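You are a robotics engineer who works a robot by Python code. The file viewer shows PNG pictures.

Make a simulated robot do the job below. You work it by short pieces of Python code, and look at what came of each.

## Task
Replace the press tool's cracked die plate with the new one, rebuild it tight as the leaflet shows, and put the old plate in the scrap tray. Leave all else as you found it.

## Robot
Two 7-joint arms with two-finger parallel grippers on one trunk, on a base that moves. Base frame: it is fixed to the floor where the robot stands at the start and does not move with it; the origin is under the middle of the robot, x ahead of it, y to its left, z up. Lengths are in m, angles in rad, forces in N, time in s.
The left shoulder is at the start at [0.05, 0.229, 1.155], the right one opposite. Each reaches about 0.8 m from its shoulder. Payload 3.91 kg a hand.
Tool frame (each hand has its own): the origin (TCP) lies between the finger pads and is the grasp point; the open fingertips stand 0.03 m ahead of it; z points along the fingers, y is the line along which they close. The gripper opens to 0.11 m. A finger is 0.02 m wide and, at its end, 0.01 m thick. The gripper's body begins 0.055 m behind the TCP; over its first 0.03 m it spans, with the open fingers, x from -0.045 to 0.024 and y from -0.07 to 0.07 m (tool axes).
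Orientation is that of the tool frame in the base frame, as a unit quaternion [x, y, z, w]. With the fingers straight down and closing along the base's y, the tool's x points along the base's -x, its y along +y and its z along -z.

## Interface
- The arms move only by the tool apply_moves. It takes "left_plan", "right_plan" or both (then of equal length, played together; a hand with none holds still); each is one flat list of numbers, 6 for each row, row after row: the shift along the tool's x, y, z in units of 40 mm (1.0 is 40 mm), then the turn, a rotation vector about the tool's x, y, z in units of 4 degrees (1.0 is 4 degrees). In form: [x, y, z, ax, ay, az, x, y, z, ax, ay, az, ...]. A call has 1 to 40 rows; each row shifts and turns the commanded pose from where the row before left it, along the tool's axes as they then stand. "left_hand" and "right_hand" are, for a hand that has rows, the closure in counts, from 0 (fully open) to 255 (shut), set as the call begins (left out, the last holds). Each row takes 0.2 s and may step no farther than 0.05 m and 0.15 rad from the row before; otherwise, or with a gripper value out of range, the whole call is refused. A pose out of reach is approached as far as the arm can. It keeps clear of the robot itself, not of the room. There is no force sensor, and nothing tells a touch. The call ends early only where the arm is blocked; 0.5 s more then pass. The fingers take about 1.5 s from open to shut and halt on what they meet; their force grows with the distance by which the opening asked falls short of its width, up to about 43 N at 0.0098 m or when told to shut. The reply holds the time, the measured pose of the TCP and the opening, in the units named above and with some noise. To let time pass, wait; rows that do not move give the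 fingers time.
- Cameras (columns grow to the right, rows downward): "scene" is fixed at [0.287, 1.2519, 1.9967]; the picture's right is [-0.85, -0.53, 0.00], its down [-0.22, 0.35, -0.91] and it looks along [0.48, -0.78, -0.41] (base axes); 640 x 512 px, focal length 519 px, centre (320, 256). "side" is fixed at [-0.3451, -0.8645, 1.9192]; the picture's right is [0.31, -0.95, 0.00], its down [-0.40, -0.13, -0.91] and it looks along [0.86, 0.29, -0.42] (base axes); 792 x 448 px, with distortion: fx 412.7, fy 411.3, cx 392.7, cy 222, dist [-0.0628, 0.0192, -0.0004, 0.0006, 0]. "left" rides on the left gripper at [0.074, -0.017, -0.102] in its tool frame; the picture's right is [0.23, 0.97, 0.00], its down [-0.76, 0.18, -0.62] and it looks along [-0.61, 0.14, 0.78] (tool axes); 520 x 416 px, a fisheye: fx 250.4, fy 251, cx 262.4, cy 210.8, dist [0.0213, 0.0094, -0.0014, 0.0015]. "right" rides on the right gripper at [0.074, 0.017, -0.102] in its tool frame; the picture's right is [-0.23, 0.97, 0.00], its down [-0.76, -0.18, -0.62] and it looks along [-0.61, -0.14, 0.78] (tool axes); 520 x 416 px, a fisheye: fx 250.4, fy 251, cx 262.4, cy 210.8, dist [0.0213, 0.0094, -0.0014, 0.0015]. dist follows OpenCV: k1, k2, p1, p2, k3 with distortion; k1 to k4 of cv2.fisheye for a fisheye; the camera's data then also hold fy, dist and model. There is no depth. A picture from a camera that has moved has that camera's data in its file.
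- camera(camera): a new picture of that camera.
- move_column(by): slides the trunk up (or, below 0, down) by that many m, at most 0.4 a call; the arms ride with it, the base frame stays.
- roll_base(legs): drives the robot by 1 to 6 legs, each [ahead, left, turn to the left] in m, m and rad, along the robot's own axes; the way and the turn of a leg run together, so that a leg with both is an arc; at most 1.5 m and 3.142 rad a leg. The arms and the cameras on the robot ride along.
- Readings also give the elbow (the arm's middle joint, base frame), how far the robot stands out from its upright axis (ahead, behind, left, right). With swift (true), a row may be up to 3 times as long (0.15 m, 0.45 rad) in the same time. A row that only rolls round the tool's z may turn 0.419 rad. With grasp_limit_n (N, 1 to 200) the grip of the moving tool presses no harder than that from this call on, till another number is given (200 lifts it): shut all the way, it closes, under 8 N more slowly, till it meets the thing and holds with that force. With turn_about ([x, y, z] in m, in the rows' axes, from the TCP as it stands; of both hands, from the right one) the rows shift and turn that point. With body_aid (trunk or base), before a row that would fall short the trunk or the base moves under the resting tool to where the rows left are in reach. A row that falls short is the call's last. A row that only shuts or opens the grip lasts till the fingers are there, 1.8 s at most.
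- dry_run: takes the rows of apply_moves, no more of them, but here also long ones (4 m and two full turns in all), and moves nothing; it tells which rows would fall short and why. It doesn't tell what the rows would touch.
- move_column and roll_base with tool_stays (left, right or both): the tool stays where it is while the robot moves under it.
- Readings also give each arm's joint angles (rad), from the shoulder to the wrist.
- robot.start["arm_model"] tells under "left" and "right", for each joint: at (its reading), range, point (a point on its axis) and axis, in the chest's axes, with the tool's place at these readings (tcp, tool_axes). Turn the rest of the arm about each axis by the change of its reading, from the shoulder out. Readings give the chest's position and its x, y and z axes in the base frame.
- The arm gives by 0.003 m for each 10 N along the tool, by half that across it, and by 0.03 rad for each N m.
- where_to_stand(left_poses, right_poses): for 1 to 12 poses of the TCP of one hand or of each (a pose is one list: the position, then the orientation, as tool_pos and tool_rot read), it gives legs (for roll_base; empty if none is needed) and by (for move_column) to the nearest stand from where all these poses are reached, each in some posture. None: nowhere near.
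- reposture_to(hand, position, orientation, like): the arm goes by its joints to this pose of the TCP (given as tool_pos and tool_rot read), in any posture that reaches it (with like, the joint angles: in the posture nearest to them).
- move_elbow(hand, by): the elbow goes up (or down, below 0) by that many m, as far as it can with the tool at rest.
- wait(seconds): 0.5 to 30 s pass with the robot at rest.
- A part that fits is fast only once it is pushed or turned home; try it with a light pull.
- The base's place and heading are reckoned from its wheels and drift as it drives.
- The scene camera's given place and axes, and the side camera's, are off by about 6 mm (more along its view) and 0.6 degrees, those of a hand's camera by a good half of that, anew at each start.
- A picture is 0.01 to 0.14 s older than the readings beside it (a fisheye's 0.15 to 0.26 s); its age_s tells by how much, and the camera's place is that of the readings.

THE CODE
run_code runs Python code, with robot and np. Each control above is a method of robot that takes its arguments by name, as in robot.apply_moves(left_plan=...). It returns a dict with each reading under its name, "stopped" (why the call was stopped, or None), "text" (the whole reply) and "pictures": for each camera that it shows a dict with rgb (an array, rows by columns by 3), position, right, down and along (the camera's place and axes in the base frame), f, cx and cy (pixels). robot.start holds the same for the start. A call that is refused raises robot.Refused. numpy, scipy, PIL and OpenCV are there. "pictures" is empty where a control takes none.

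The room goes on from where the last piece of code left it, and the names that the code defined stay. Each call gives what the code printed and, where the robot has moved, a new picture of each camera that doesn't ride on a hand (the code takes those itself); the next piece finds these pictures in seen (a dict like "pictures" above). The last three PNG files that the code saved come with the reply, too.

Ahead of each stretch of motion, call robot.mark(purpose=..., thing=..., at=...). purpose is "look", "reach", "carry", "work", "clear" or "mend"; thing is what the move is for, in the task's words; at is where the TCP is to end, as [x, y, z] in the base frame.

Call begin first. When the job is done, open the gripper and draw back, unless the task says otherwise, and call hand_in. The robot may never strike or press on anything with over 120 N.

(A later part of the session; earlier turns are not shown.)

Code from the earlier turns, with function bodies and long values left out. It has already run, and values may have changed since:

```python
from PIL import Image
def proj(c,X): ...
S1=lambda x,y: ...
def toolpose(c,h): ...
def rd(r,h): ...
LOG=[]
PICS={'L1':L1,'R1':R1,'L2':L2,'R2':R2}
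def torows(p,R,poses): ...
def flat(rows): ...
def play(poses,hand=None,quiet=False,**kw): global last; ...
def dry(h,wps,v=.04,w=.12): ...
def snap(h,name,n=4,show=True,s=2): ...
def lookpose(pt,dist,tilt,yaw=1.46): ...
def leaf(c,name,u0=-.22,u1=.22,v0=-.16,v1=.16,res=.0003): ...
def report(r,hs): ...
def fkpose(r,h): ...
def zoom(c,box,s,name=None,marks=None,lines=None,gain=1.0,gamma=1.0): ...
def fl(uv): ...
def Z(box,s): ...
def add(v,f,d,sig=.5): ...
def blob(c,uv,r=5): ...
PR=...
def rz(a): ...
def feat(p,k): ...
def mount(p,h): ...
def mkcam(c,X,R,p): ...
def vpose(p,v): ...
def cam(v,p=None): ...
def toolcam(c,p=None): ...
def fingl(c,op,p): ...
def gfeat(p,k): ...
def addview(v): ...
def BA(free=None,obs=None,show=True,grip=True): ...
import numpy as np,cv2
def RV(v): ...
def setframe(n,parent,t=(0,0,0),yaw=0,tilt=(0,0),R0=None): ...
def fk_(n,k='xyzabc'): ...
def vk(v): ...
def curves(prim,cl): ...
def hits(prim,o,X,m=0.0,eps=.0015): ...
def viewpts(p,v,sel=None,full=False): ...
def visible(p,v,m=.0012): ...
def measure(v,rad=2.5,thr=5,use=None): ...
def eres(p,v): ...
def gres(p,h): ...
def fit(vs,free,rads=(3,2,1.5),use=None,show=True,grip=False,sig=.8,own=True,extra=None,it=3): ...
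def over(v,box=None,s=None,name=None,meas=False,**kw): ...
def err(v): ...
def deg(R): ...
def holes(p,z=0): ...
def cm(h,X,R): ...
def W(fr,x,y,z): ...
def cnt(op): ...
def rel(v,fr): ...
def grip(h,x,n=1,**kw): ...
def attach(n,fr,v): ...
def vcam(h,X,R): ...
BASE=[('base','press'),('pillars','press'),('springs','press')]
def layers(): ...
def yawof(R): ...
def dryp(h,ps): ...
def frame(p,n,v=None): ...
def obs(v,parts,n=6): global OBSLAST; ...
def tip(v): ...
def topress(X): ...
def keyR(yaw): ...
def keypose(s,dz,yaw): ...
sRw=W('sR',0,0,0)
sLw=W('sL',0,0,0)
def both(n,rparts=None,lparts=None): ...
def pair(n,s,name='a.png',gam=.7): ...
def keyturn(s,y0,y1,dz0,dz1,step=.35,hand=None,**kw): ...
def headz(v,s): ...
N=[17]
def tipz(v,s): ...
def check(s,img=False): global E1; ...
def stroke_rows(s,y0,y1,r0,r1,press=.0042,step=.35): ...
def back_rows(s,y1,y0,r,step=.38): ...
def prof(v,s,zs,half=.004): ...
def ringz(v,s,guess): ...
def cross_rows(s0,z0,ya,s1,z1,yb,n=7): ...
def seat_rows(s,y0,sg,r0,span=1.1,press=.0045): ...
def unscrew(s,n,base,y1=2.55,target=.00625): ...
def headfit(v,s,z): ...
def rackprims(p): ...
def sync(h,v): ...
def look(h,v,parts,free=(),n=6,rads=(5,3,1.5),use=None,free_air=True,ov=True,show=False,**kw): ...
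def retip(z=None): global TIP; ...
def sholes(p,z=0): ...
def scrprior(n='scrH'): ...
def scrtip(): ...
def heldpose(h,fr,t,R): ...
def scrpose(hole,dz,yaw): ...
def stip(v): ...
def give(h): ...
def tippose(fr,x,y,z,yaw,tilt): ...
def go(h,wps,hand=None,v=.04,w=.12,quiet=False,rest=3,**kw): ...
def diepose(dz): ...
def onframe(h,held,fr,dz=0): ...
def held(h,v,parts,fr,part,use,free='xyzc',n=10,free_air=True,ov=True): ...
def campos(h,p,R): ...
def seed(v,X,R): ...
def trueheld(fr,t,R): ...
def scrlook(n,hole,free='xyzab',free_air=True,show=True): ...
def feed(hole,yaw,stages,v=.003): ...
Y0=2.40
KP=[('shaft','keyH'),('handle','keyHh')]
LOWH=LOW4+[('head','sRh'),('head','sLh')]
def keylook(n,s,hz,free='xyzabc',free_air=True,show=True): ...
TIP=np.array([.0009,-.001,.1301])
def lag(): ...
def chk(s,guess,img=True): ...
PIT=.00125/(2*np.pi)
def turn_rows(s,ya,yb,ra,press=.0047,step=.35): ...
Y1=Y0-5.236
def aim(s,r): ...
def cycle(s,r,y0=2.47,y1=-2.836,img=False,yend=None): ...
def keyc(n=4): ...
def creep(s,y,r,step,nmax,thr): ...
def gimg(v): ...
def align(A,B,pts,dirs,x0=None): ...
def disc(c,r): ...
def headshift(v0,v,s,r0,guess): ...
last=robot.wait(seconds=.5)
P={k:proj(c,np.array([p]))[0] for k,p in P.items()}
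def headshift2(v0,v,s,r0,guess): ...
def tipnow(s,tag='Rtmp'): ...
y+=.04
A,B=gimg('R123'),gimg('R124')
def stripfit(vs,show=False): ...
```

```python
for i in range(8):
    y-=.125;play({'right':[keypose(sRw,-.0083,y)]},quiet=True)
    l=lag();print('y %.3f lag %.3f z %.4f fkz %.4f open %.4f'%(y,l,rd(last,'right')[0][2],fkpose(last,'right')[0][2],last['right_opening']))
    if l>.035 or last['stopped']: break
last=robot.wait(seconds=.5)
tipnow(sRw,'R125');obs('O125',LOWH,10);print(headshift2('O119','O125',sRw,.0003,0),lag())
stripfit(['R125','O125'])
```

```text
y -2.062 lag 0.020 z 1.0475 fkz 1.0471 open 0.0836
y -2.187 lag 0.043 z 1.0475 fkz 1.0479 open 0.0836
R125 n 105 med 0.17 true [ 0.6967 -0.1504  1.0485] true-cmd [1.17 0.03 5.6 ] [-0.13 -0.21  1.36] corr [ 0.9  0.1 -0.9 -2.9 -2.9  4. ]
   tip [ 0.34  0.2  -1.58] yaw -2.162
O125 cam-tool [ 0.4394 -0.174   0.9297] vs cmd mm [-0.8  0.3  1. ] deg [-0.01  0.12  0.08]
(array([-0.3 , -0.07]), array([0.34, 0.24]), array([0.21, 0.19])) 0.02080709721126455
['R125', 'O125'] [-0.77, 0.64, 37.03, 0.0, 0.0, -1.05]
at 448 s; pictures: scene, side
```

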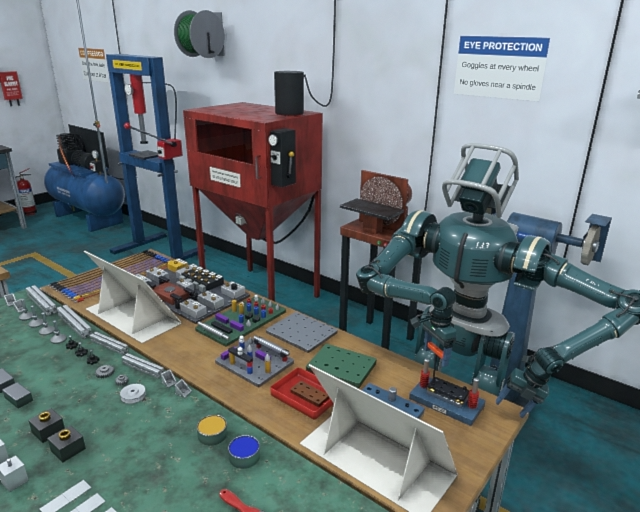

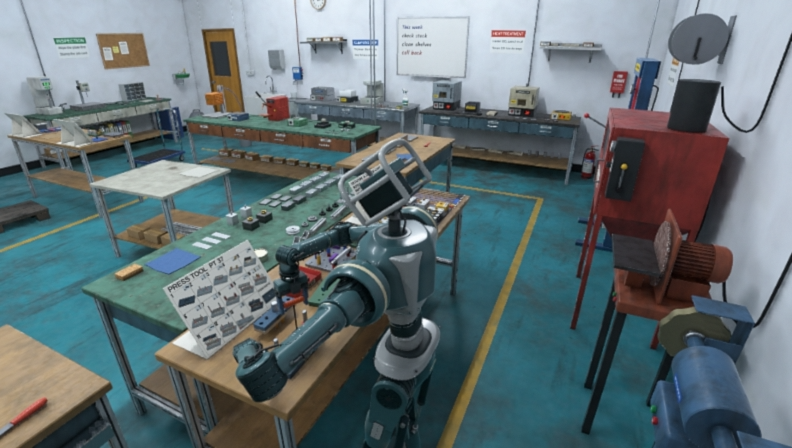

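```python
A=gimg('O122');B=gimg('O125')
P['spring']=proj(cam('O122'),np.array([W('press',-.0851,0,.06)]))[0];P['scrR']=proj(cam('O122'),np.array([sRw]))[0];P['rack']=fl(np.array([503.,350.]));P['bench']=fl(np.array([400.,215.]))
for k,u in P.items(): print(k,np.round(align(A,B,disc(np.ravel(u),8),np.eye(2)),2))
A,B=gimg('R124'),gimg('R125')
for u in ((259,203),(190,225),(325,205),(258,299)):
    print(u,align(A,B,disc(fl(np.array(u,float)).ravel(),9),np.eye(2)).round(2))
print(last['text'])
Image.fromarray(np.hstack([zoom(PICS[v],(290,230,520,416),4,gamma=.8) for v in('O122','O125')])).save('a.png')
```

```text
baseFL [0.18 0.33]
baseBL [-0.01  0.06]
baseBR [0.13 0.38]
pillarTop [0.36 0.27]
stripL [0.22 0.37]
stripR [0.2  0.35]
stripRc [0.27 0.29]
stripLc [0.33 0.37]
dieLc [0.38 0.35]
dieRc [0.35 0.3 ]
scrL [0.24 0.41]
label [0.29 0.33]
topunit [0.19 0.12]
bg1 [0.38 0.32]
finger [ 0. -0.]
spring [0.38 0.26]
scrR [0.25 0.27]
rack [0.08 0.06]
bench [-0.02 -0.17]
(259, 203) [ 0.01 -0.05]
(190, 225) [1.28 0.4 ]
(325, 205) [-0.43  1.35]
(258, 299) [-0.04 -0.03]
time: 448.3
left_tool_pos: [0.4397, -0.1749, 0.9295]
left_tool_rot: [0.769, -0.61, 0.117, -0.149]
left_opening: 0.0717
left_joint angles: [1.087, 1.421, -1.662, 2.044, -1.66, 0.791, -2.246]
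left_elbow: [0.1921, -0.3869, 1.2478]
right_tool_pos: [0.6957, -0.1503, 1.047]
right_tool_rot: [0.883, 0.469, -0.003, 0.005]
right_opening: 0.0836
right_joint angles: [1.286, 0.091, -1.386, 1.607, -1.843, 1.738, 1.955]
right_elbow: [0.9806, -0.2294, 1.1951]
trunk travel left (down, up): [-0.496, 0.007]
robot x, y, heading: [0.7078, -0.5521, 1.46]
stands out: [0.48, 0.295, 0.594, 0.295]
chest position: [0.708, -0.5519, 1.2778]
chest axes: [[0.109, 0.994, 0.0006], [-0.994, 0.109, 0.0002], [0.0002, -0.0006, 1.0]]
at 448 s; pictures: a.png
```

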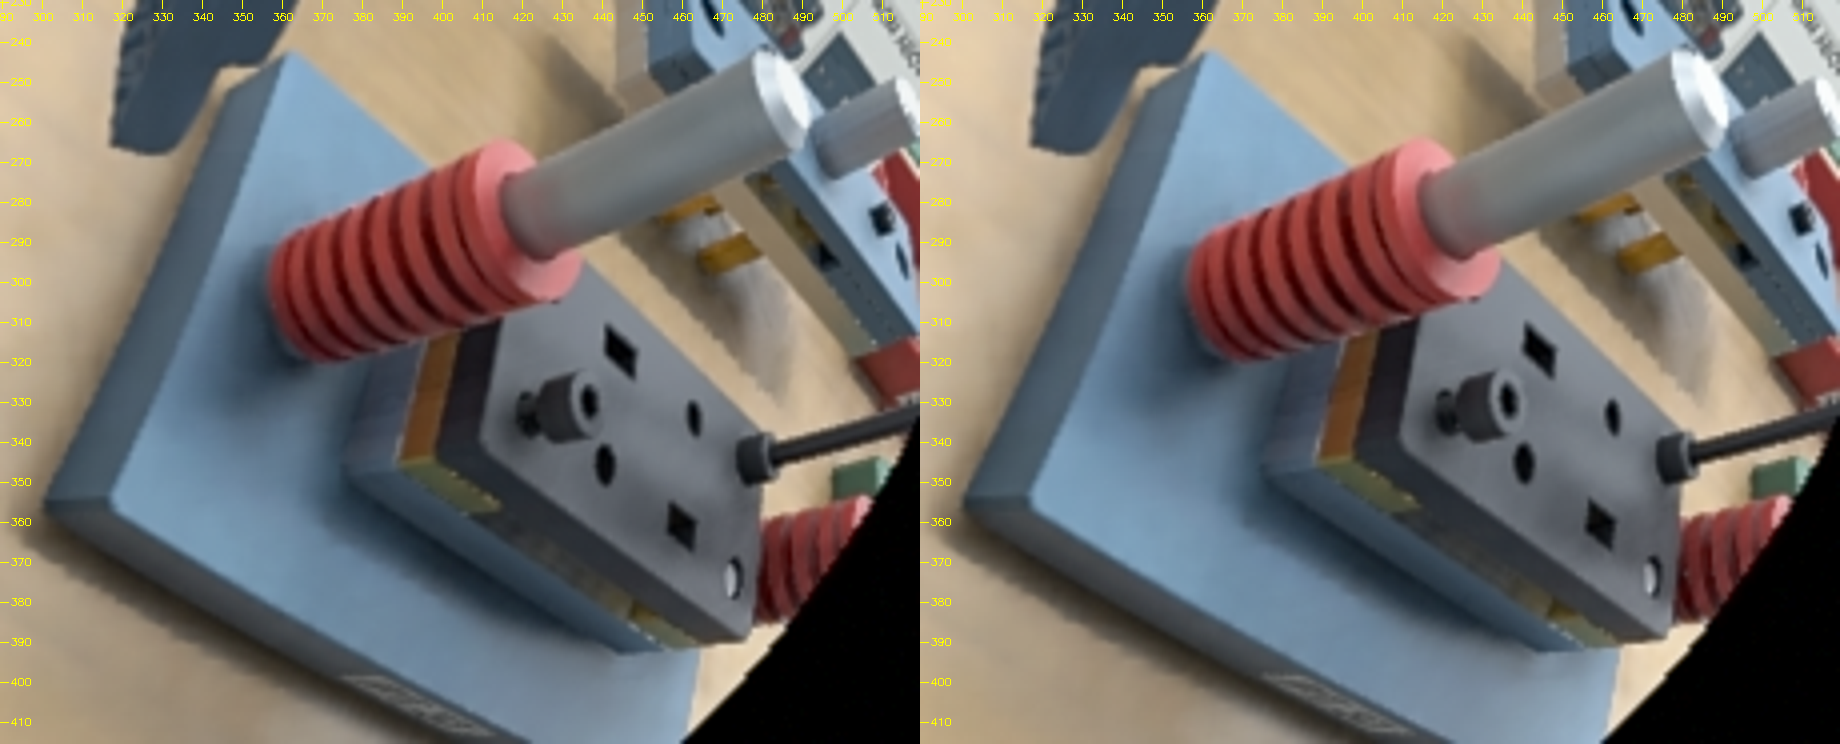

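```python
print(keyc())
Image.fromarray(np.vstack([zoom(PICS[v],(160,175,360,260),7,gamma=.8) for v in('R124','R125')])).save('a.png')
for i in range(-6,0): print(LOG[i][1]['time'],LOG[i][1]['right_joint angles'],LOG[i][1]['right_tool_rot'],yawof(LOG[i][0]['right'][1]))
```

```text
Rtmp n 362 med 0.44 true [ 0.6969 -0.1508  1.0482] true-cmd [ 1.33 -0.4   5.28] [-0.08 -0.31  1.34] corr [ 1.1 -0.3 -1.2 -2.  -4.8  3.5]
(-0.0033202531073941556, np.float64(-2.1626162653100103))
444.0 [1.306, 0.087, -1.408, 1.602, -1.826, 1.724, 1.649] [0.8, 0.6, 0.0, 0.006] -1.875928749546113
444.5 [1.3, 0.087, -1.401, 1.604, -1.831, 1.73, 1.747] [0.829, 0.559, 0.0, 0.007] -1.9759291030012012
445.8 [1.299, 0.087, -1.4, 1.602, -1.831, 1.73, 1.751] [0.83, 0.557, 0.001, 0.007] -1.9759291030012012
446.7 [1.302, 0.086, -1.403, 1.6, -1.829, 1.728, 1.723] [0.822, 0.569, 0.001, 0.007] -1.9359289418594996
447.3 [1.295, 0.086, -1.396, 1.6, -1.834, 1.733, 1.833] [0.852, 0.523, 0.001, 0.005] -2.0609295329962976
447.8 [1.29, 0.086, -1.389, 1.604, -1.845, 1.74, 1.936] [0.878, 0.479, 0.001, 0.005] -2.185930379791201
at 448 s; pictures: a.png
```

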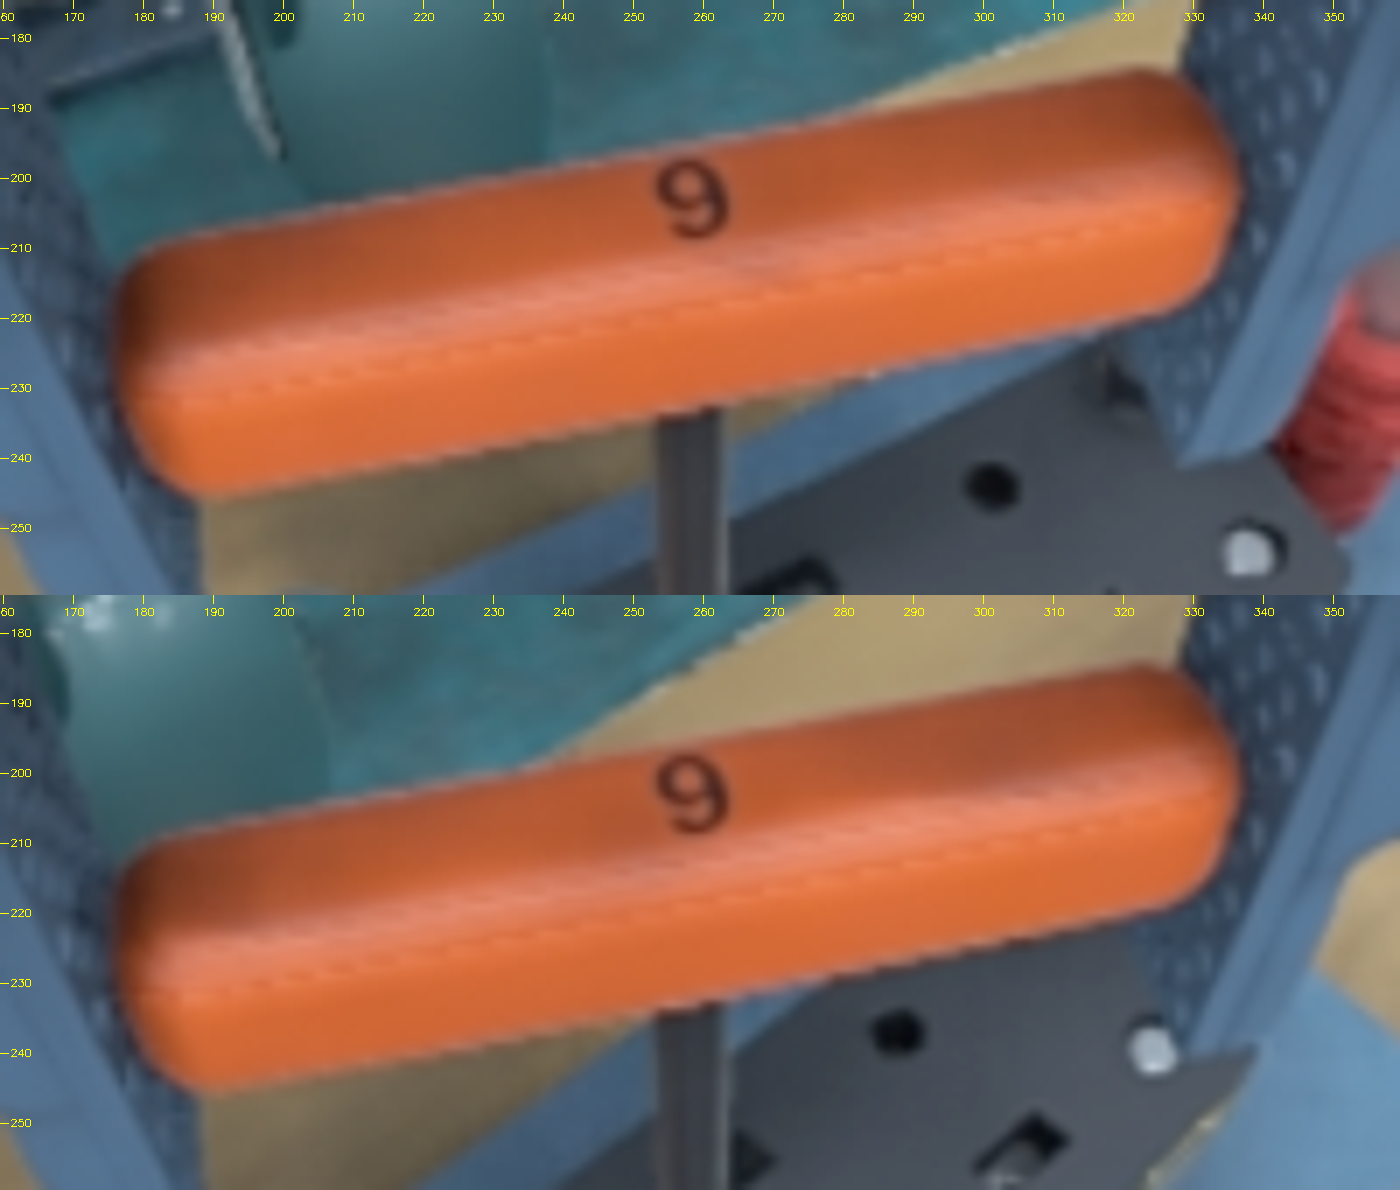

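```python
for i in range(7):
    y-=.1;play({'right':[keypose(sRw,-.0083,y)]*2},quiet=True)
    l=lag();print('y %.3f lag %.3f z %.4f fkz %.4f open %.4f t %.1f'%(y,l,rd(last,'right')[0][2],fkpose(last,'right')[0][2],last['right_opening'],last['time']))
    if l>.055 or last['stopped']: break
last=robot.wait(seconds=.5)
tipnow(sRw,'R126');obs('O126',LOWH,10);print(headshift2('O119','O126',sRw,.0003,0),lag())
stripfit(['R126','O126'])
```

```text
y -2.287 lag 0.042 z 1.0470 fkz 1.0472 open 0.0836 t 448.8
y -2.387 lag 0.039 z 1.0470 fkz 1.0473 open 0.0836 t 449.3
y -2.487 lag 0.015 z 1.0470 fkz 1.0476 open 0.0836 t 449.8
y -2.587 lag 0.004 z 1.0479 fkz 1.0474 open 0.0836 t 450.3
y -2.687 lag 0.000 z 1.0467 fkz 1.0464 open 0.0836 t 451.0
y -2.787 lag 0.004 z 1.0457 fkz 1.0463 open 0.0836 t 451.7
y -2.887 lag 0.003 z 1.0457 fkz 1.0464 open 0.0836 t 452.4
R126 n 78 med 0.17 true [ 0.6963 -0.1506  1.0482] true-cmd [ 0.77 -0.24  5.31] [-0.17 -0.29  0.09] corr [ 2.4 -1.2 -0.7 -3.4 -4.3  1.7]
   tip [ 0.13 -0.17 -1.88] yaw -2.884
O126 cam-tool [ 0.4394 -0.1739  0.9297] vs cmd mm [-0.8  0.4  1. ] deg [-0.01  0.12  0.08]
(array([-0.35, -0.17]), array([0.26, 0.13]), array([0.14, 0.13])) -0.001034611620349616
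['R126', 'O126'] [-0.61, 0.65, 36.99, 0.0, 0.0, 0.74]
at 453 s; pictures: scene, side
```

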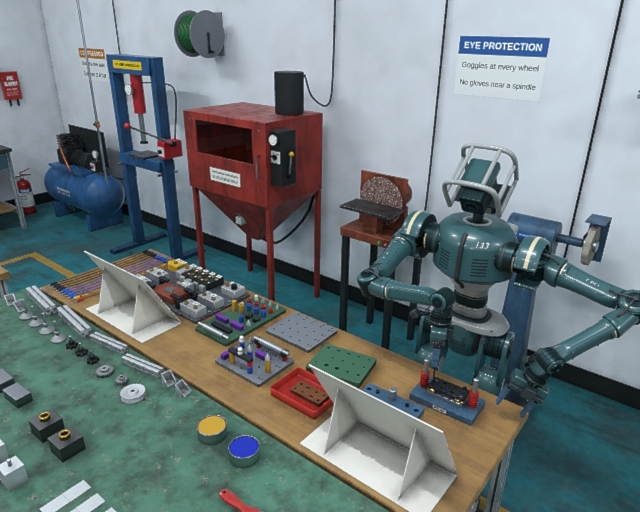

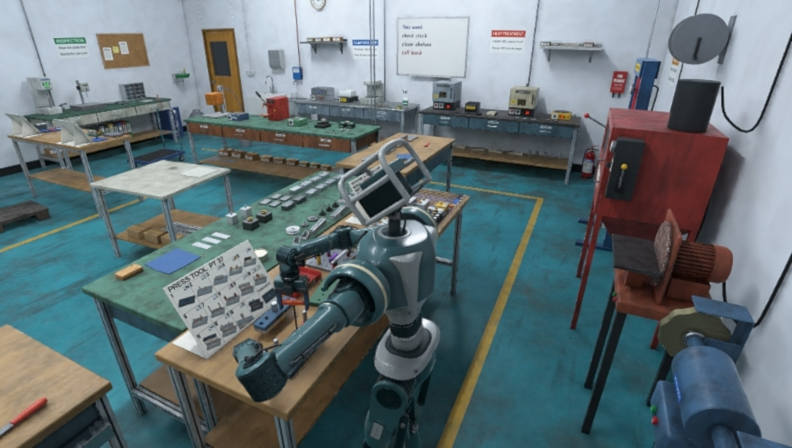

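```python
robot.mark(purpose='work',thing='right long screw',at=[float(x) for x in keypose(sRw,-.003,-2.1)[0]])
ps=[keypose(sRw,-.004,y+.02),keypose(sRw,.001,y+.04),keypose(sRw,.004,y+.15),keypose(sRw,.004,y+.5),keypose(sRw,.004,y+.85),keypose(sRw,.003,y+1.047)]
y+=1.047
play({'right':ps+[ps[-1]]*2},quiet=True)
LOWH=BASE+[('olddie','old'),('strip','stN'),('head','sRh'),('head','sLh')]
PR['stN.z']=.0372
def aim(s,r):
    N[0]+=1;n=N[0]
    PR['sRh.z' if s is sRw else 'sLh.z']=.045+r
    look('right','R%d'%n,LOWH+KP,use=['base','pillars','strip'],n=10,ov=False,free_air=False,rads=(4,3,1.5))
    obs('O%d'%n,LOWH+[('shaft','keyH@R%d'%n)],8);fit(['O%d'%n],[],rads=(2,1.5),use=['base','pillars','strip'],show=False)
    fit(['R%d'%n,'O%d'%n],[],rads=(3,2,1.5),use=['base','pillars','strip','shaft'],show=False)
    sync('right','R%d'%n);tz=tipz('R%d'%n,s+[0,0,r]);print('   aim: tip-head',tz.round(2));return tz
N[0]=126
tz=aim(sRw,0);pair(N[0],sRw);print(headshift2('O119','O127',sRw,.0003,0),lag())
```

```text
R127 n 327 med 0.31 true [ 0.6962 -0.1514  1.0535] true-cmd [ 0.67 -1.   -0.71] [-0.17  0.08 -0.01] corr [ 0.8 -0.8 -0.8 -4.9 -2.2  3.1]
O127 cam-tool [ 0.4393 -0.1735  0.9295] vs cmd mm [-0.9  0.8  0.8] deg [-0.04  0.12  0.09]
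   aim: tip-head [-0.76 -0.82  3.62]
(array([-0.28, -0.15]), array([ 0.18, -0.13]), array([0.04, 0.06])) 0.00024046428881721151
at 455 s; pictures: scene, side, a.png
```

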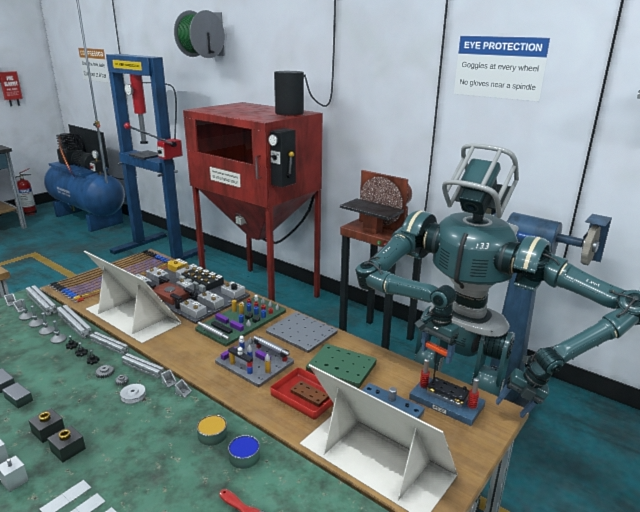

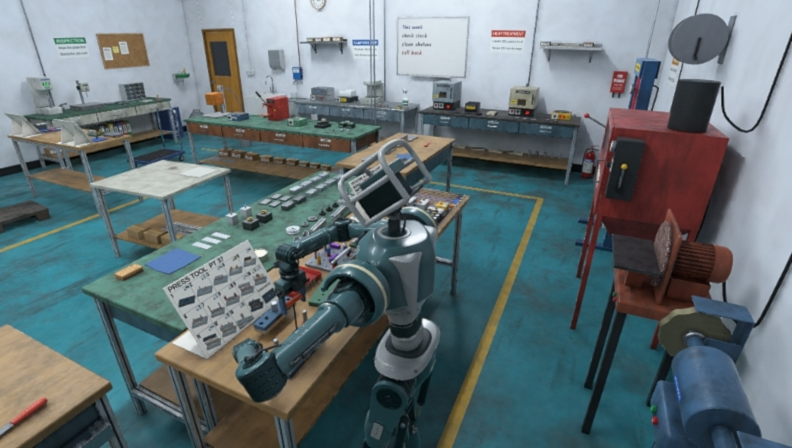

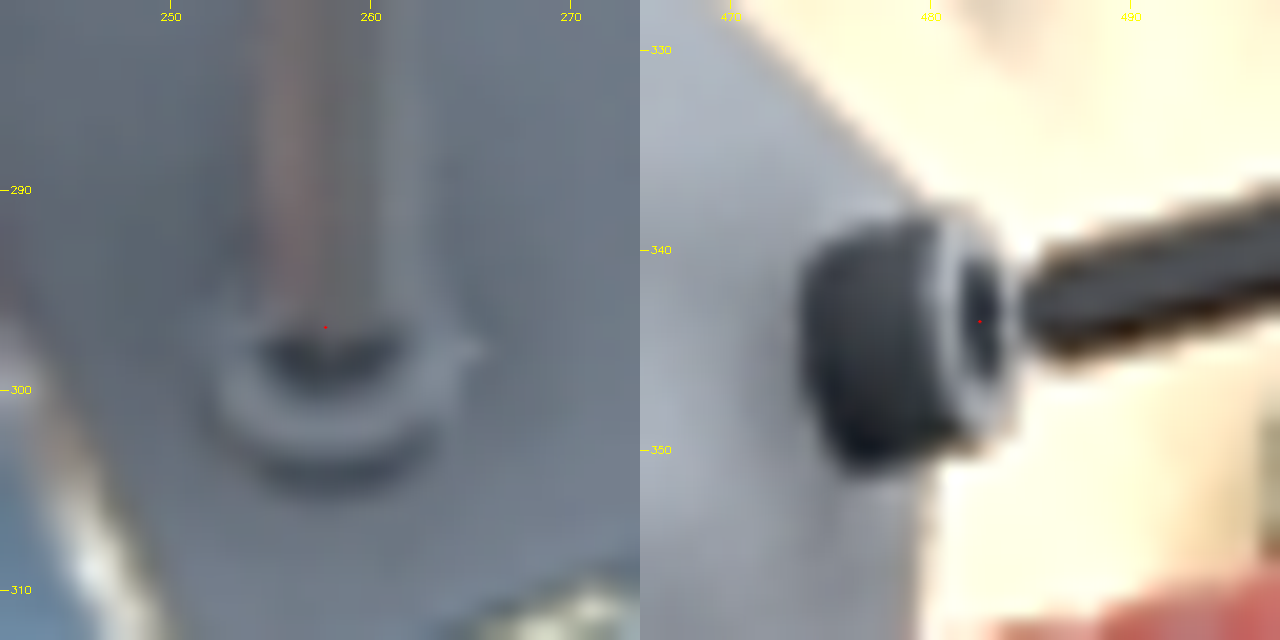

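```python
play({'right':[keypose(sRw,.0005,y),keypose(sRw,-.002,y),keypose(sRw,-.0045,y-.02),keypose(sRw,-.0065,y-.04)]+[keypose(sRw,-.0065,y-.04)]*2},quiet=True);y-=.04
tipnow(sRw,'R128')
for i in range(12):
    y-=.08;play({'right':[keypose(sRw,-.007,y)]},quiet=True)
    l=lag();print('y %.3f lag %.3f z %.4f fkz %.4f open %.4f t %.1f'%(y,l,rd(last,'right')[0][2],fkpose(last,'right')[0][2],last['right_opening'],last['time']))
    if l>.024 or last['stopped']: break
last=robot.wait(seconds=.5)
tipnow(sRw,'R129');obs('O129',LOWH,10);print(headshift2('O119','O129',sRw,.0003,0),lag())
```

```text
R128 n 114 med 0.24 true [ 0.6962 -0.1499  1.0468] true-cmd [ 0.39 -0.76  3.11] [-0.63 -0.41  0.12] corr [ 1.5 -0.5 -0.8 -5.3 -2.   1.9]
   tip [ 0.23  0.15 -3.27] yaw -1.880
y -1.960 lag 0.004 z 1.0465 fkz 1.0457 open 0.0836 t 456.7
y -2.040 lag 0.022 z 1.0465 fkz 1.0458 open 0.0836 t 457.4
y -2.120 lag 0.036 z 1.0465 fkz 1.0455 open 0.0836 t 457.9
R129 n 105 med 0.23 true [ 0.6964 -0.1499  1.0468] true-cmd [ 0.65 -0.74  3.56] [-0.67 -0.29  1.51] corr [ 1.7  0.1 -1.  -4.8 -1.5  4.2]
   tip [ 0.22  0.07 -3.33] yaw -2.095
O129 cam-tool [ 0.4393 -0.1737  0.9295] vs cmd mm [-0.9  0.6  0.8] deg [-0.03  0.11  0.08]
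(array([-0.23, -0.12]), array([0.17, 0.03]), array([0.06, 0.06])) 0.022873605931557604
at 458 s; pictures: scene, side
```

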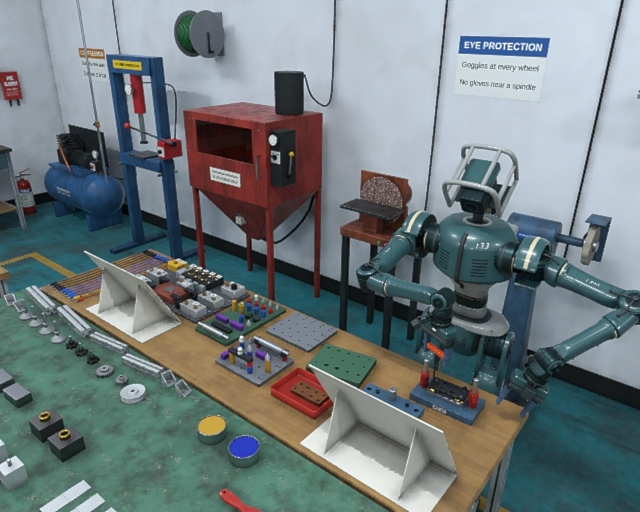

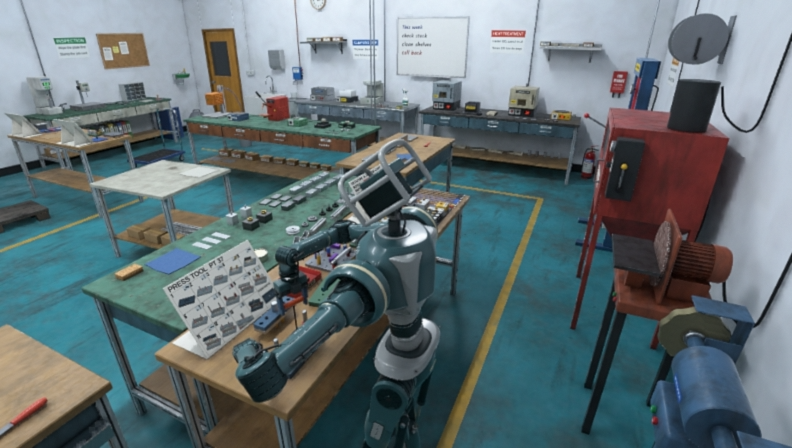

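```python
robot.mark(purpose='work',thing='left long screw',at=[float(x) for x in keypose(sLw,-.003,Y0)[0]])
ps=[keypose(sRw,-.005,y+.06),keypose(sRw,-.001,y+.12)]+cross_rows(sRw,.003,y+.12,sLw,.0063,Y0)
dryp('right',ps)
play({'right':ps+[ps[-1]]*3})
N[0]=129
tz=aim(sLw,.0062);pair(N[0],sLw+[0,0,.0062]);OL0='O%d'%N[0];print(ringz(OL0,sLw,.0062))
```

```text
21 every row is in reach
right t 463.3 pos [ 0.5961 -0.1721  1.0588] err mm [-0.  -0.7 -0.7] deg [-0.14  0.08  0.11] open 0.0836 q [ 1.51 -0.19 -1.59  1.4  -1.63  1.54 -2.49] chest z 1.2745
R130 n 331 med 0.23 true [ 0.5975 -0.1726  1.0592] true-cmd [ 1.33 -1.19 -0.34] [-0.06 -0.07  0.04] corr [ 1.7  0.6 -0.8 -0.8 -3.4 -1.3]
O130 cam-tool [ 0.4393 -0.1735  0.9293] vs cmd mm [-0.9  0.7  0.6] deg [-0.05  0.11  0.08]
   aim: tip-head [0.47 0.85 2.9 ]
5.90387058336306
at 463 s; pictures: scene, side, a.png
```

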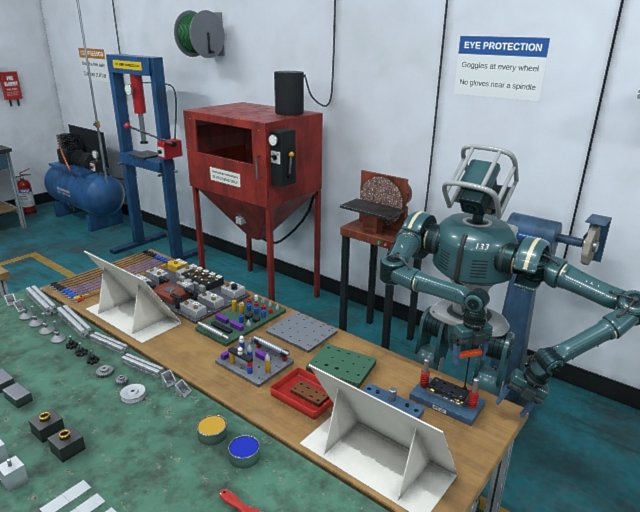

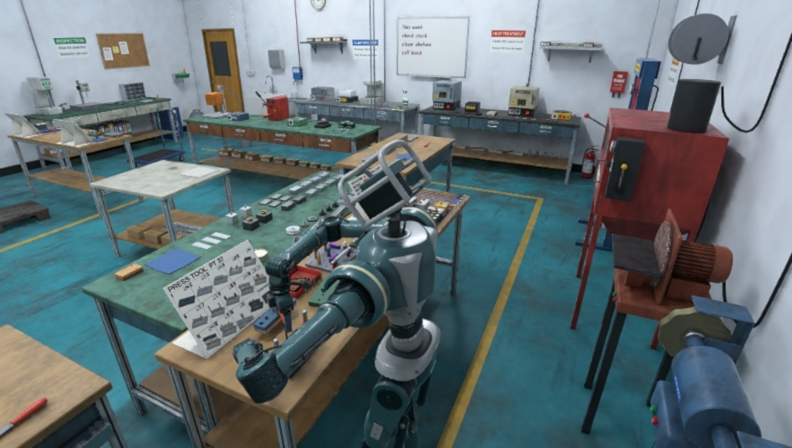

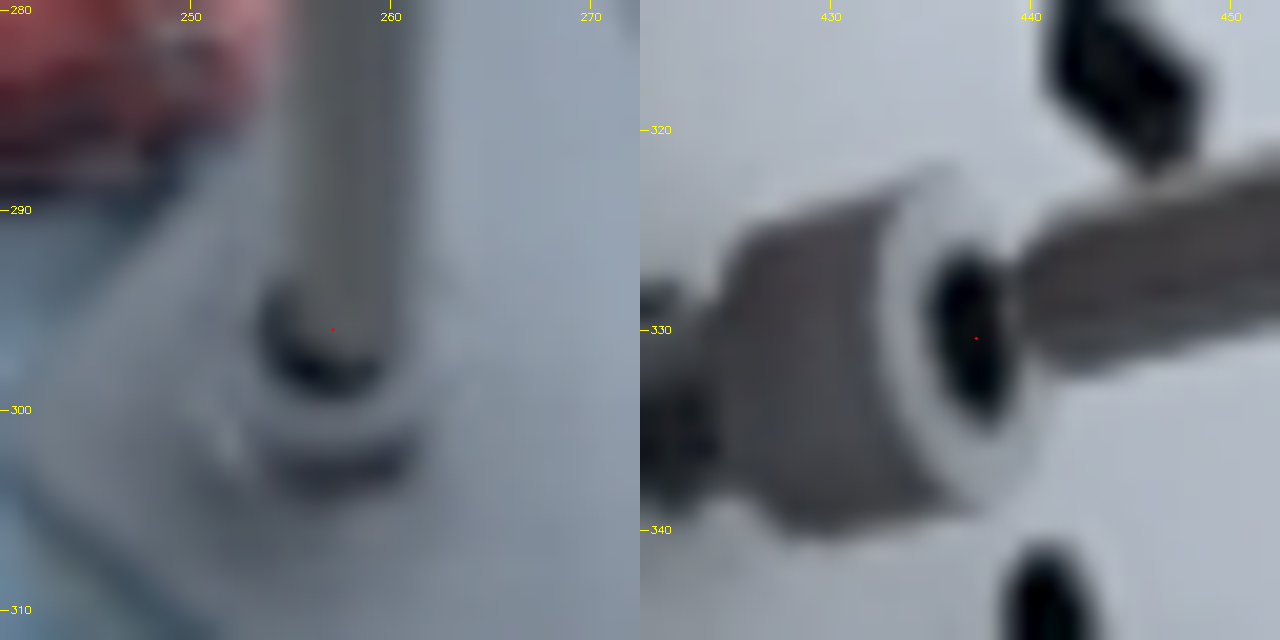

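```python
def chk(s,guess,img=True):
    N[0]+=1;n=N[0]
    PR['sRh.z' if s is sRw else 'sLh.z']=.045+guess
    look('right','R%d'%n,LOWH+KP,use=['base','pillars','strip'],n=8,ov=False,free_air=False,rads=(4,3,1.5))
    obs('O%d'%n,LOWH,10);fit(['O%d'%n],[],rads=(2,1.5),use=['base','pillars','strip'],show=False)
    hs=headshift2(OL0,'O%d'%n,s,.0062,guess*1e3-6.25)[0][0];r=6.25+hs;tz=tipz('R%d'%n,s)
    print('== rise %.2f ring %.2f tip %s  depth %.2f yaw %.3f lag %.3f give %.4f open %.4f'%(r,ringz('O%d'%n,s,guess),tz.round(2),r-tz[2],yawof(vpose(PR,'R%d'%n)[1]),lag(),give('right'),last['right_opening']))
    if img: pair(n,s+[0,0,guess])
    DEP[0]=r-tz[2]
    return r
DEP=[0]
ps=[keypose(sLw,.0075,Y0)]+seat_rows(sLw,Y0,-1,.0062,press=.005)
play({'right':ps+[ps[-1]]*2})
m=chk(sLw,.0061)
if DEP[0]>2.2:
    ps=turn_rows(sLw,Y0-1.1,Y1,.0060,press=.005)
    play({'right':ps+[ps[-1]]*2})
    m=chk(sLw,.0052)
```

```text
right t 466.0 pos [ 0.5955 -0.1732  1.0513] err mm [ 0.3 -0.4 -0.2] deg [-0.    0.16  0.1 ] open 0.0836 q [ 1.48 -0.2  -1.57  1.4  -1.67  1.56 -1.39] chest z 1.2725
R131 n 317 med 0.24 true [ 0.5969 -0.1726  1.0522] true-cmd [1.72 0.23 0.67] [-0.01  0.17  0.09] corr [ 1.2 -0.7 -2.2 -0.   2.2  3. ]
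O131 cam-tool [ 0.4392 -0.1737  0.9293] vs cmd mm [-1.   0.6  0.6] deg [-0.04  0.1   0.08]
== rise 6.07 ring 5.73 tip [-0.57  0.29  2.06]  depth 4.01 yaw 1.301 lag 0.002 give -0.0002 open 0.0836
right t 469.2 pos [ 0.5943 -0.1728  1.0512] err mm [-0.9 -0.1  0.7] deg [ 0.05 -0.12 -0.47] open 0.0836 q [ 1.28 -0.22 -1.38  1.38 -1.89  1.75  2.7 ] chest z 1.2776
R132 n 247 med 0.24 true [ 0.5966 -0.173   1.052 ] true-cmd [ 1.37 -0.28  1.53] [-0.2  -0.23 -0.46] corr [ 2.1 -1.4 -1.2 -2.2 -2.8 -0.5]
O132 cam-tool [ 0.4393 -0.1736  0.9295] vs cmd mm [-0.9  0.7  0.8] deg [-0.03  0.12  0.09]
== rise 5.39 ring 4.88 tip [-0.01 -0.67  1.89]  depth 3.50 yaw -2.844 lag -0.008 give 0.0007 open 0.0836
at 469 s; pictures: scene, side, a.png
```

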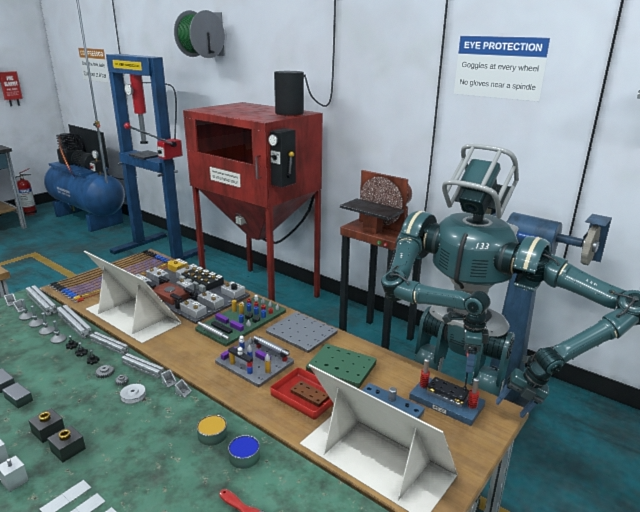

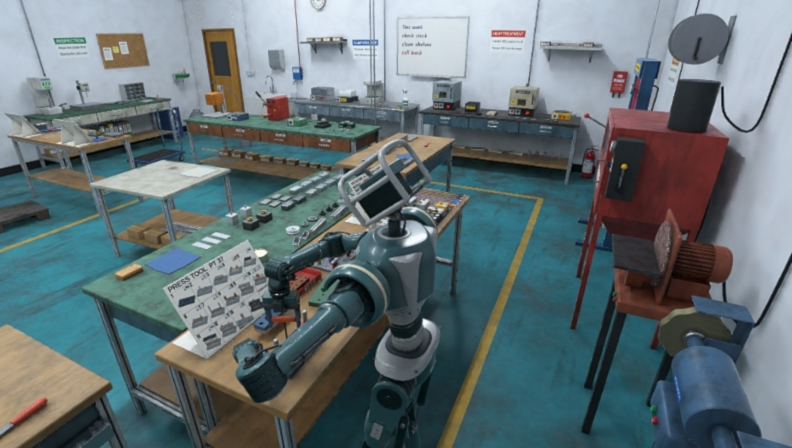

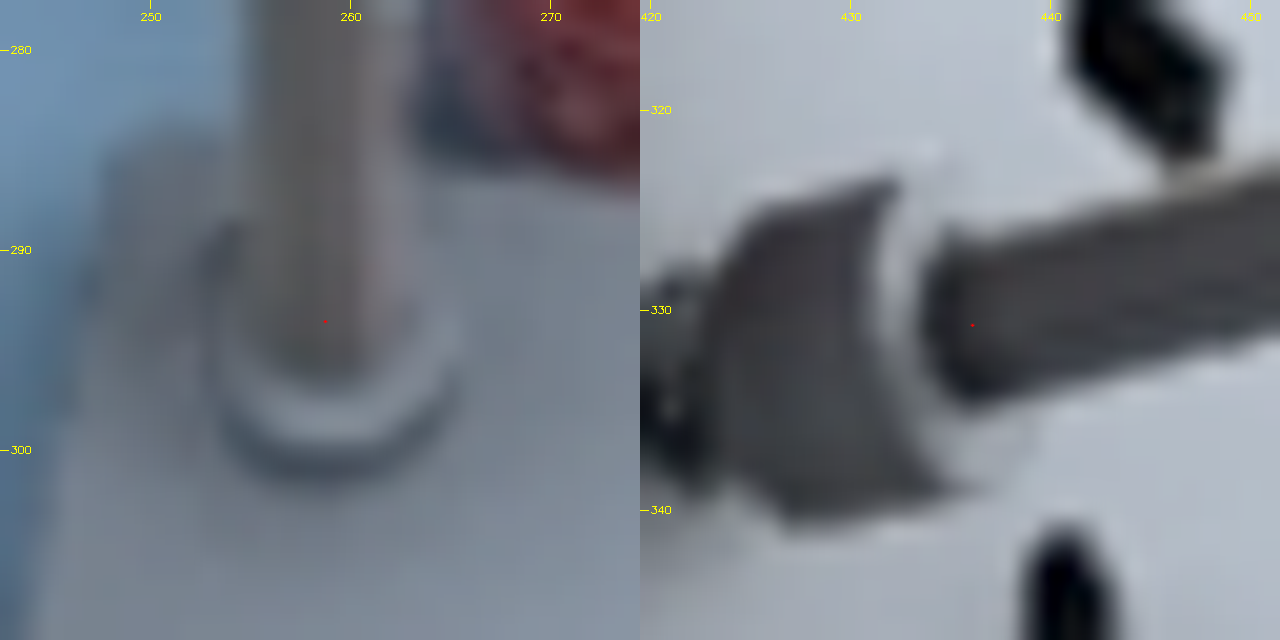

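```python
def cycle(s,r,y0=2.47,y1=-2.836,img=False,yend=None,press=.0052):
    ps=back_rows(s,y1,y0,r+.001);play({'right':ps+[ps[-1]]*2},quiet=True)
    if last['stopped']: return None
    tz=aim(s,r)
    if np.hypot(*tz[:2])>2.5 or tz[2]<-.5: print('off');return None
    ye=y1 if yend is None else yend;dr=(y0-.07-ye)*PIT
    ps=stroke_rows(s,y0,ye,r,r-dr,press=press);play({'right':ps+[ps[-1]]*2},quiet=True)
    if last['stopped']: return None
    return chk(s,r-dr,img)
rr=.0052
for i in range(4):
    m=cycle(sLw,rr,img=(i==3))
    rr-=5.236*PIT
    if m is None or abs(m-rr*1e3)>.5: print('stop',m,rr);break
print(rr)
```

```text
R133 n 329 med 0.24 true [ 0.5963 -0.173   1.0581] true-cmd [ 1.1  -0.18 -0.34] [-0.19 -0.33 -0.4 ] corr [ 1.  -0.9 -1.  -1.1 -2.1 -1.5]
O133 cam-tool [ 0.4393 -0.1735  0.9294] vs cmd mm [-0.9  0.8  0.7] deg [-0.04  0.11  0.08]
   aim: tip-head [-0.03 -0.58  2.71]
R134 n 250 med 0.27 true [ 0.5969 -0.1735  1.05  ] true-cmd [ 1.06 -1.05  0.22] [-0.07  0.02  0.  ] corr [ 2.1  0.1 -0.9  0.  -2.4  3.1]
O134 cam-tool [ 0.4393 -0.1738  0.9294] vs cmd mm [-0.9  0.5  0.7] deg [-0.04  0.11  0.08]
== rise 4.31 ring 3.84 tip [-0.28 -0.49 -0.14]  depth 4.45 yaw -2.834 lag -0.000 give 0.0006 open 0.0836
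R135 n 326 med 0.26 true [ 0.5958 -0.1721  1.0569] true-cmd [-0.    0.34 -1.08] [-0.17 -0.21 -0.32] corr [ 1.8 -1.1 -1.4 -2.3 -2.9 -3.4]
O135 cam-tool [ 0.4393 -0.1735  0.9293] vs cmd mm [-0.9  0.7  0.6] deg [-0.05  0.11  0.08]
   aim: tip-head [-0.76  0.48  2.66]
R136 n 251 med 0.29 true [ 0.5978 -0.1737  1.0496] true-cmd [ 1.88 -1.65  0.77] [0.09 0.32 0.22] corr [ 2.2 -1.  -1.7 -1.9 -2.5  6.3]
O136 cam-tool [ 0.4393 -0.1738  0.9293] vs cmd mm [-0.9  0.5  0.6] deg [-0.04  0.12  0.08]
== rise 3.40 ring 2.81 tip [-0.1  -0.47 -0.45]  depth 3.85 yaw -2.829 lag 0.000 give 0.0007 open 0.0836
R137 n 328 med 0.24 true [ 0.5972 -0.1728  1.056 ] true-cmd [ 1.25 -0.71 -1.04] [-0.09 -0.09 -0.38] corr [ 2.4 -0.8 -0.9 -0.5 -4.1 -3.2]
O137 cam-tool [ 0.4393 -0.1735  0.9293] vs cmd mm [-0.9  0.8  0.6] deg [-0.04  0.11  0.08]
   aim: tip-head [ 0.22 -0.03  2.79]
R138 n 248 med 0.23 true [ 0.5971 -0.1738  1.0484] true-cmd [ 1.39 -1.83  0.88] [ 0.13  0.04 -0.02] corr [ 2.  -0.4 -1.5 -1.9 -1.9  2.4]
O138 cam-tool [ 0.4393 -0.1737  0.9296] vs cmd mm [-0.9  0.6  0.9] deg [-0.02  0.12  0.09]
== rise 2.35 ring 1.64 tip [-0.22 -0.57 -1.68]  depth 4.03 yaw -2.833 lag 0.001 give 0.0014 open 0.0836
R139 n 327 med 0.23 true [ 0.5969 -0.1723  1.0545] true-cmd [ 1.15 -0.29 -1.23] [-0.03  0.03 -0.4 ] corr [ 1.8  0.1 -0.3 -0.9 -3.1 -0.6]
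O139 cam-tool [ 0.4402 -0.175   0.9299] vs cmd mm [ 0.  -0.7  1.2] deg [-0.09  0.05  0.04]
   aim: tip-head [-0.43  0.49  2.37]
R140 n 247 med 0.30 true [ 0.5967 -0.1736  1.0474] true-cmd [ 1.16 -0.76  1.53] [ 0.06 -0.08  0.2 ] corr [ 1.6 -0.4 -0.8 -0.  -1.6  1.8]
O140 cam-tool [ 0.4402 -0.1752  0.9299] vs cmd mm [-0.  -0.9  1.2] deg [-0.08  0.06  0.04]
== rise 1.36 ring 0.66 tip [-0.29 -0.54 -2.72]  depth 4.08 yaw -2.831 lag 0.004 give 0.0010 open 0.0836
0.0010333235898541788
at 503 s; pictures: scene, side, a.png
```

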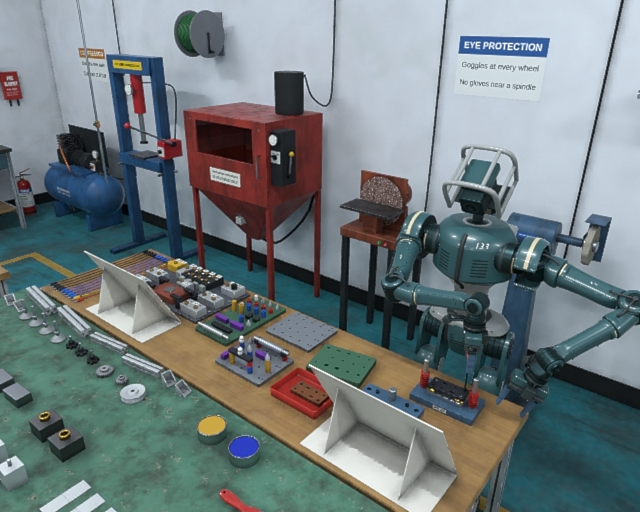

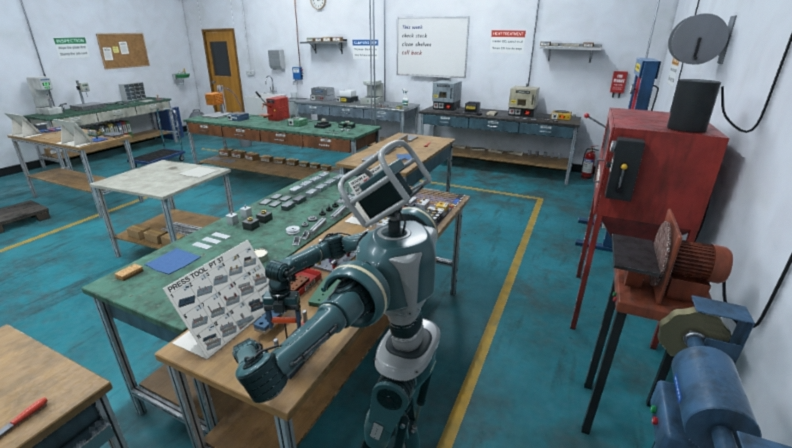

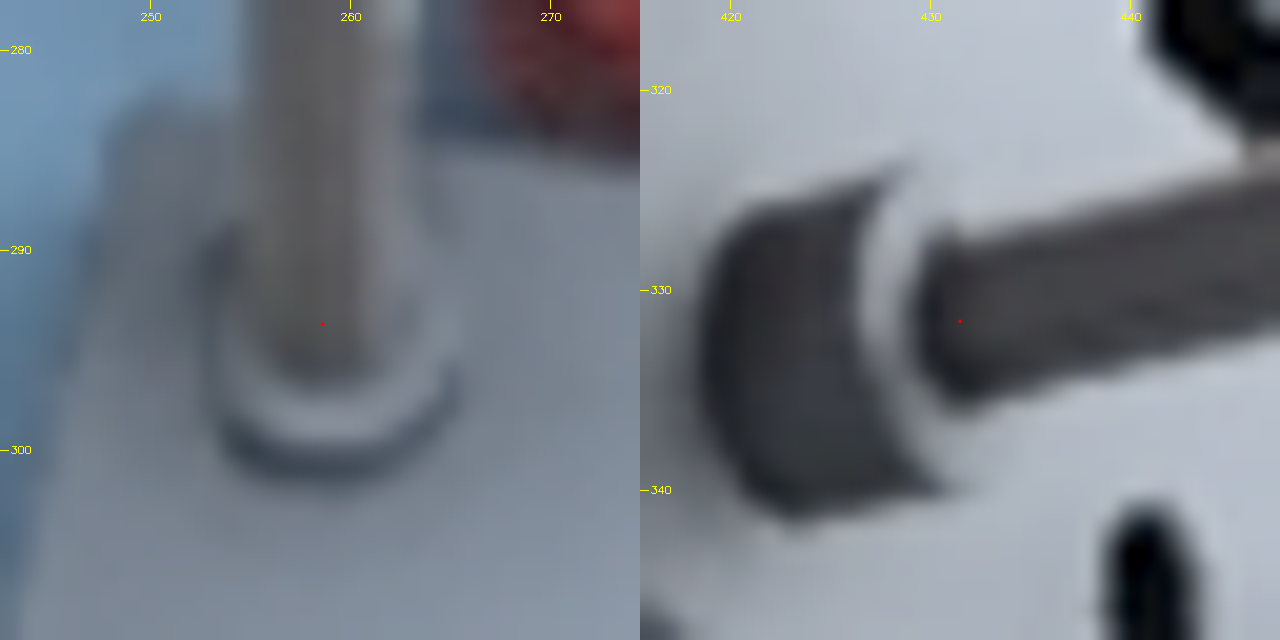

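```python
m=cycle(sLw,.0010,yend=2.40-4.189)
ya=2.40-4.189;y0=ya+4.189+.07
ps=back_rows(sLw,ya,y0,.0002+.001);play({'right':ps+[ps[-1]]*2},quiet=True)
tz=aim(sLw,.0002)
ps=[keypose(sLw,.0005,y0),keypose(sLw,-.002,y0-.03),keypose(sLw,-.0042,y0-.08),keypose(sLw,-.006,y0-.17),keypose(sLw,-.007,y0-.3),keypose(sLw,-.007,y0-.44)]
play({'right':ps+[ps[-1]]*2},quiet=True);y=y0-.44
m=chk(sLw,.0001)
```

```text
R141 n 327 med 0.24 true [ 0.5969 -0.1739  1.054 ] true-cmd [ 1.34 -0.96 -0.05] [ 0.15 -0.11 -0.15] corr [ 1.  -1.4 -1.2 -2.2 -0.6 -6.4]
O141 cam-tool [ 0.4402 -0.1751  0.9298] vs cmd mm [-0.  -0.9  1.1] deg [-0.1   0.05  0.04]
   aim: tip-head [-0.02 -0.69  2.9 ]
R142 n 323 med 0.34 true [ 0.5972 -0.1727  1.0459] true-cmd [ 1.26 -0.86  0.04] [-0.34  0.01  0.07] corr [ 2.2 -1.6 -2.  -5.5  0.9  9.9]
O142 cam-tool [ 0.4402 -0.1754  0.9298] vs cmd mm [-0.  -1.1  1.1] deg [-0.08  0.06  0.04]
== rise 0.34 ring -0.18 tip [ 0.16 -0.4  -4.24]  depth 4.58 yaw -1.782 lag -0.008 give 0.0014 open 0.0836
R143 n 326 med 0.25 true [ 0.5964 -0.1721  1.0523] true-cmd [ 0.41 -0.17 -1.78] [-0.12 -0.2  -0.38] corr [ 1.7 -0.3 -0.2  0.2 -3.  -1.1]
O143 cam-tool [ 0.4402 -0.1751  0.9298] vs cmd mm [-0.  -0.9  1.1] deg [-0.11  0.05  0.04]
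   aim: tip-head [-0.17  0.63  2.04]
R144 n 326 med 0.21 true [ 0.5961 -0.1738  1.0469] true-cmd [ 0.63 -1.36  3.75] [ 0.32  0.06 -0.03] corr [ 2.  -0.9 -2.2 -0.1 -2.9 -2. ]
O144 cam-tool [ 0.4402 -0.1755  0.9298] vs cmd mm [ 0.  -1.2  1.1] deg [-0.08  0.05  0.04]
== rise 0.33 ring -0.21 tip [-1.2  -0.12 -3.19]  depth 3.52 yaw 2.031 lag 0.004 give 0.0038 open 0.0836
at 515 s; pictures: scene, side, a.png
```

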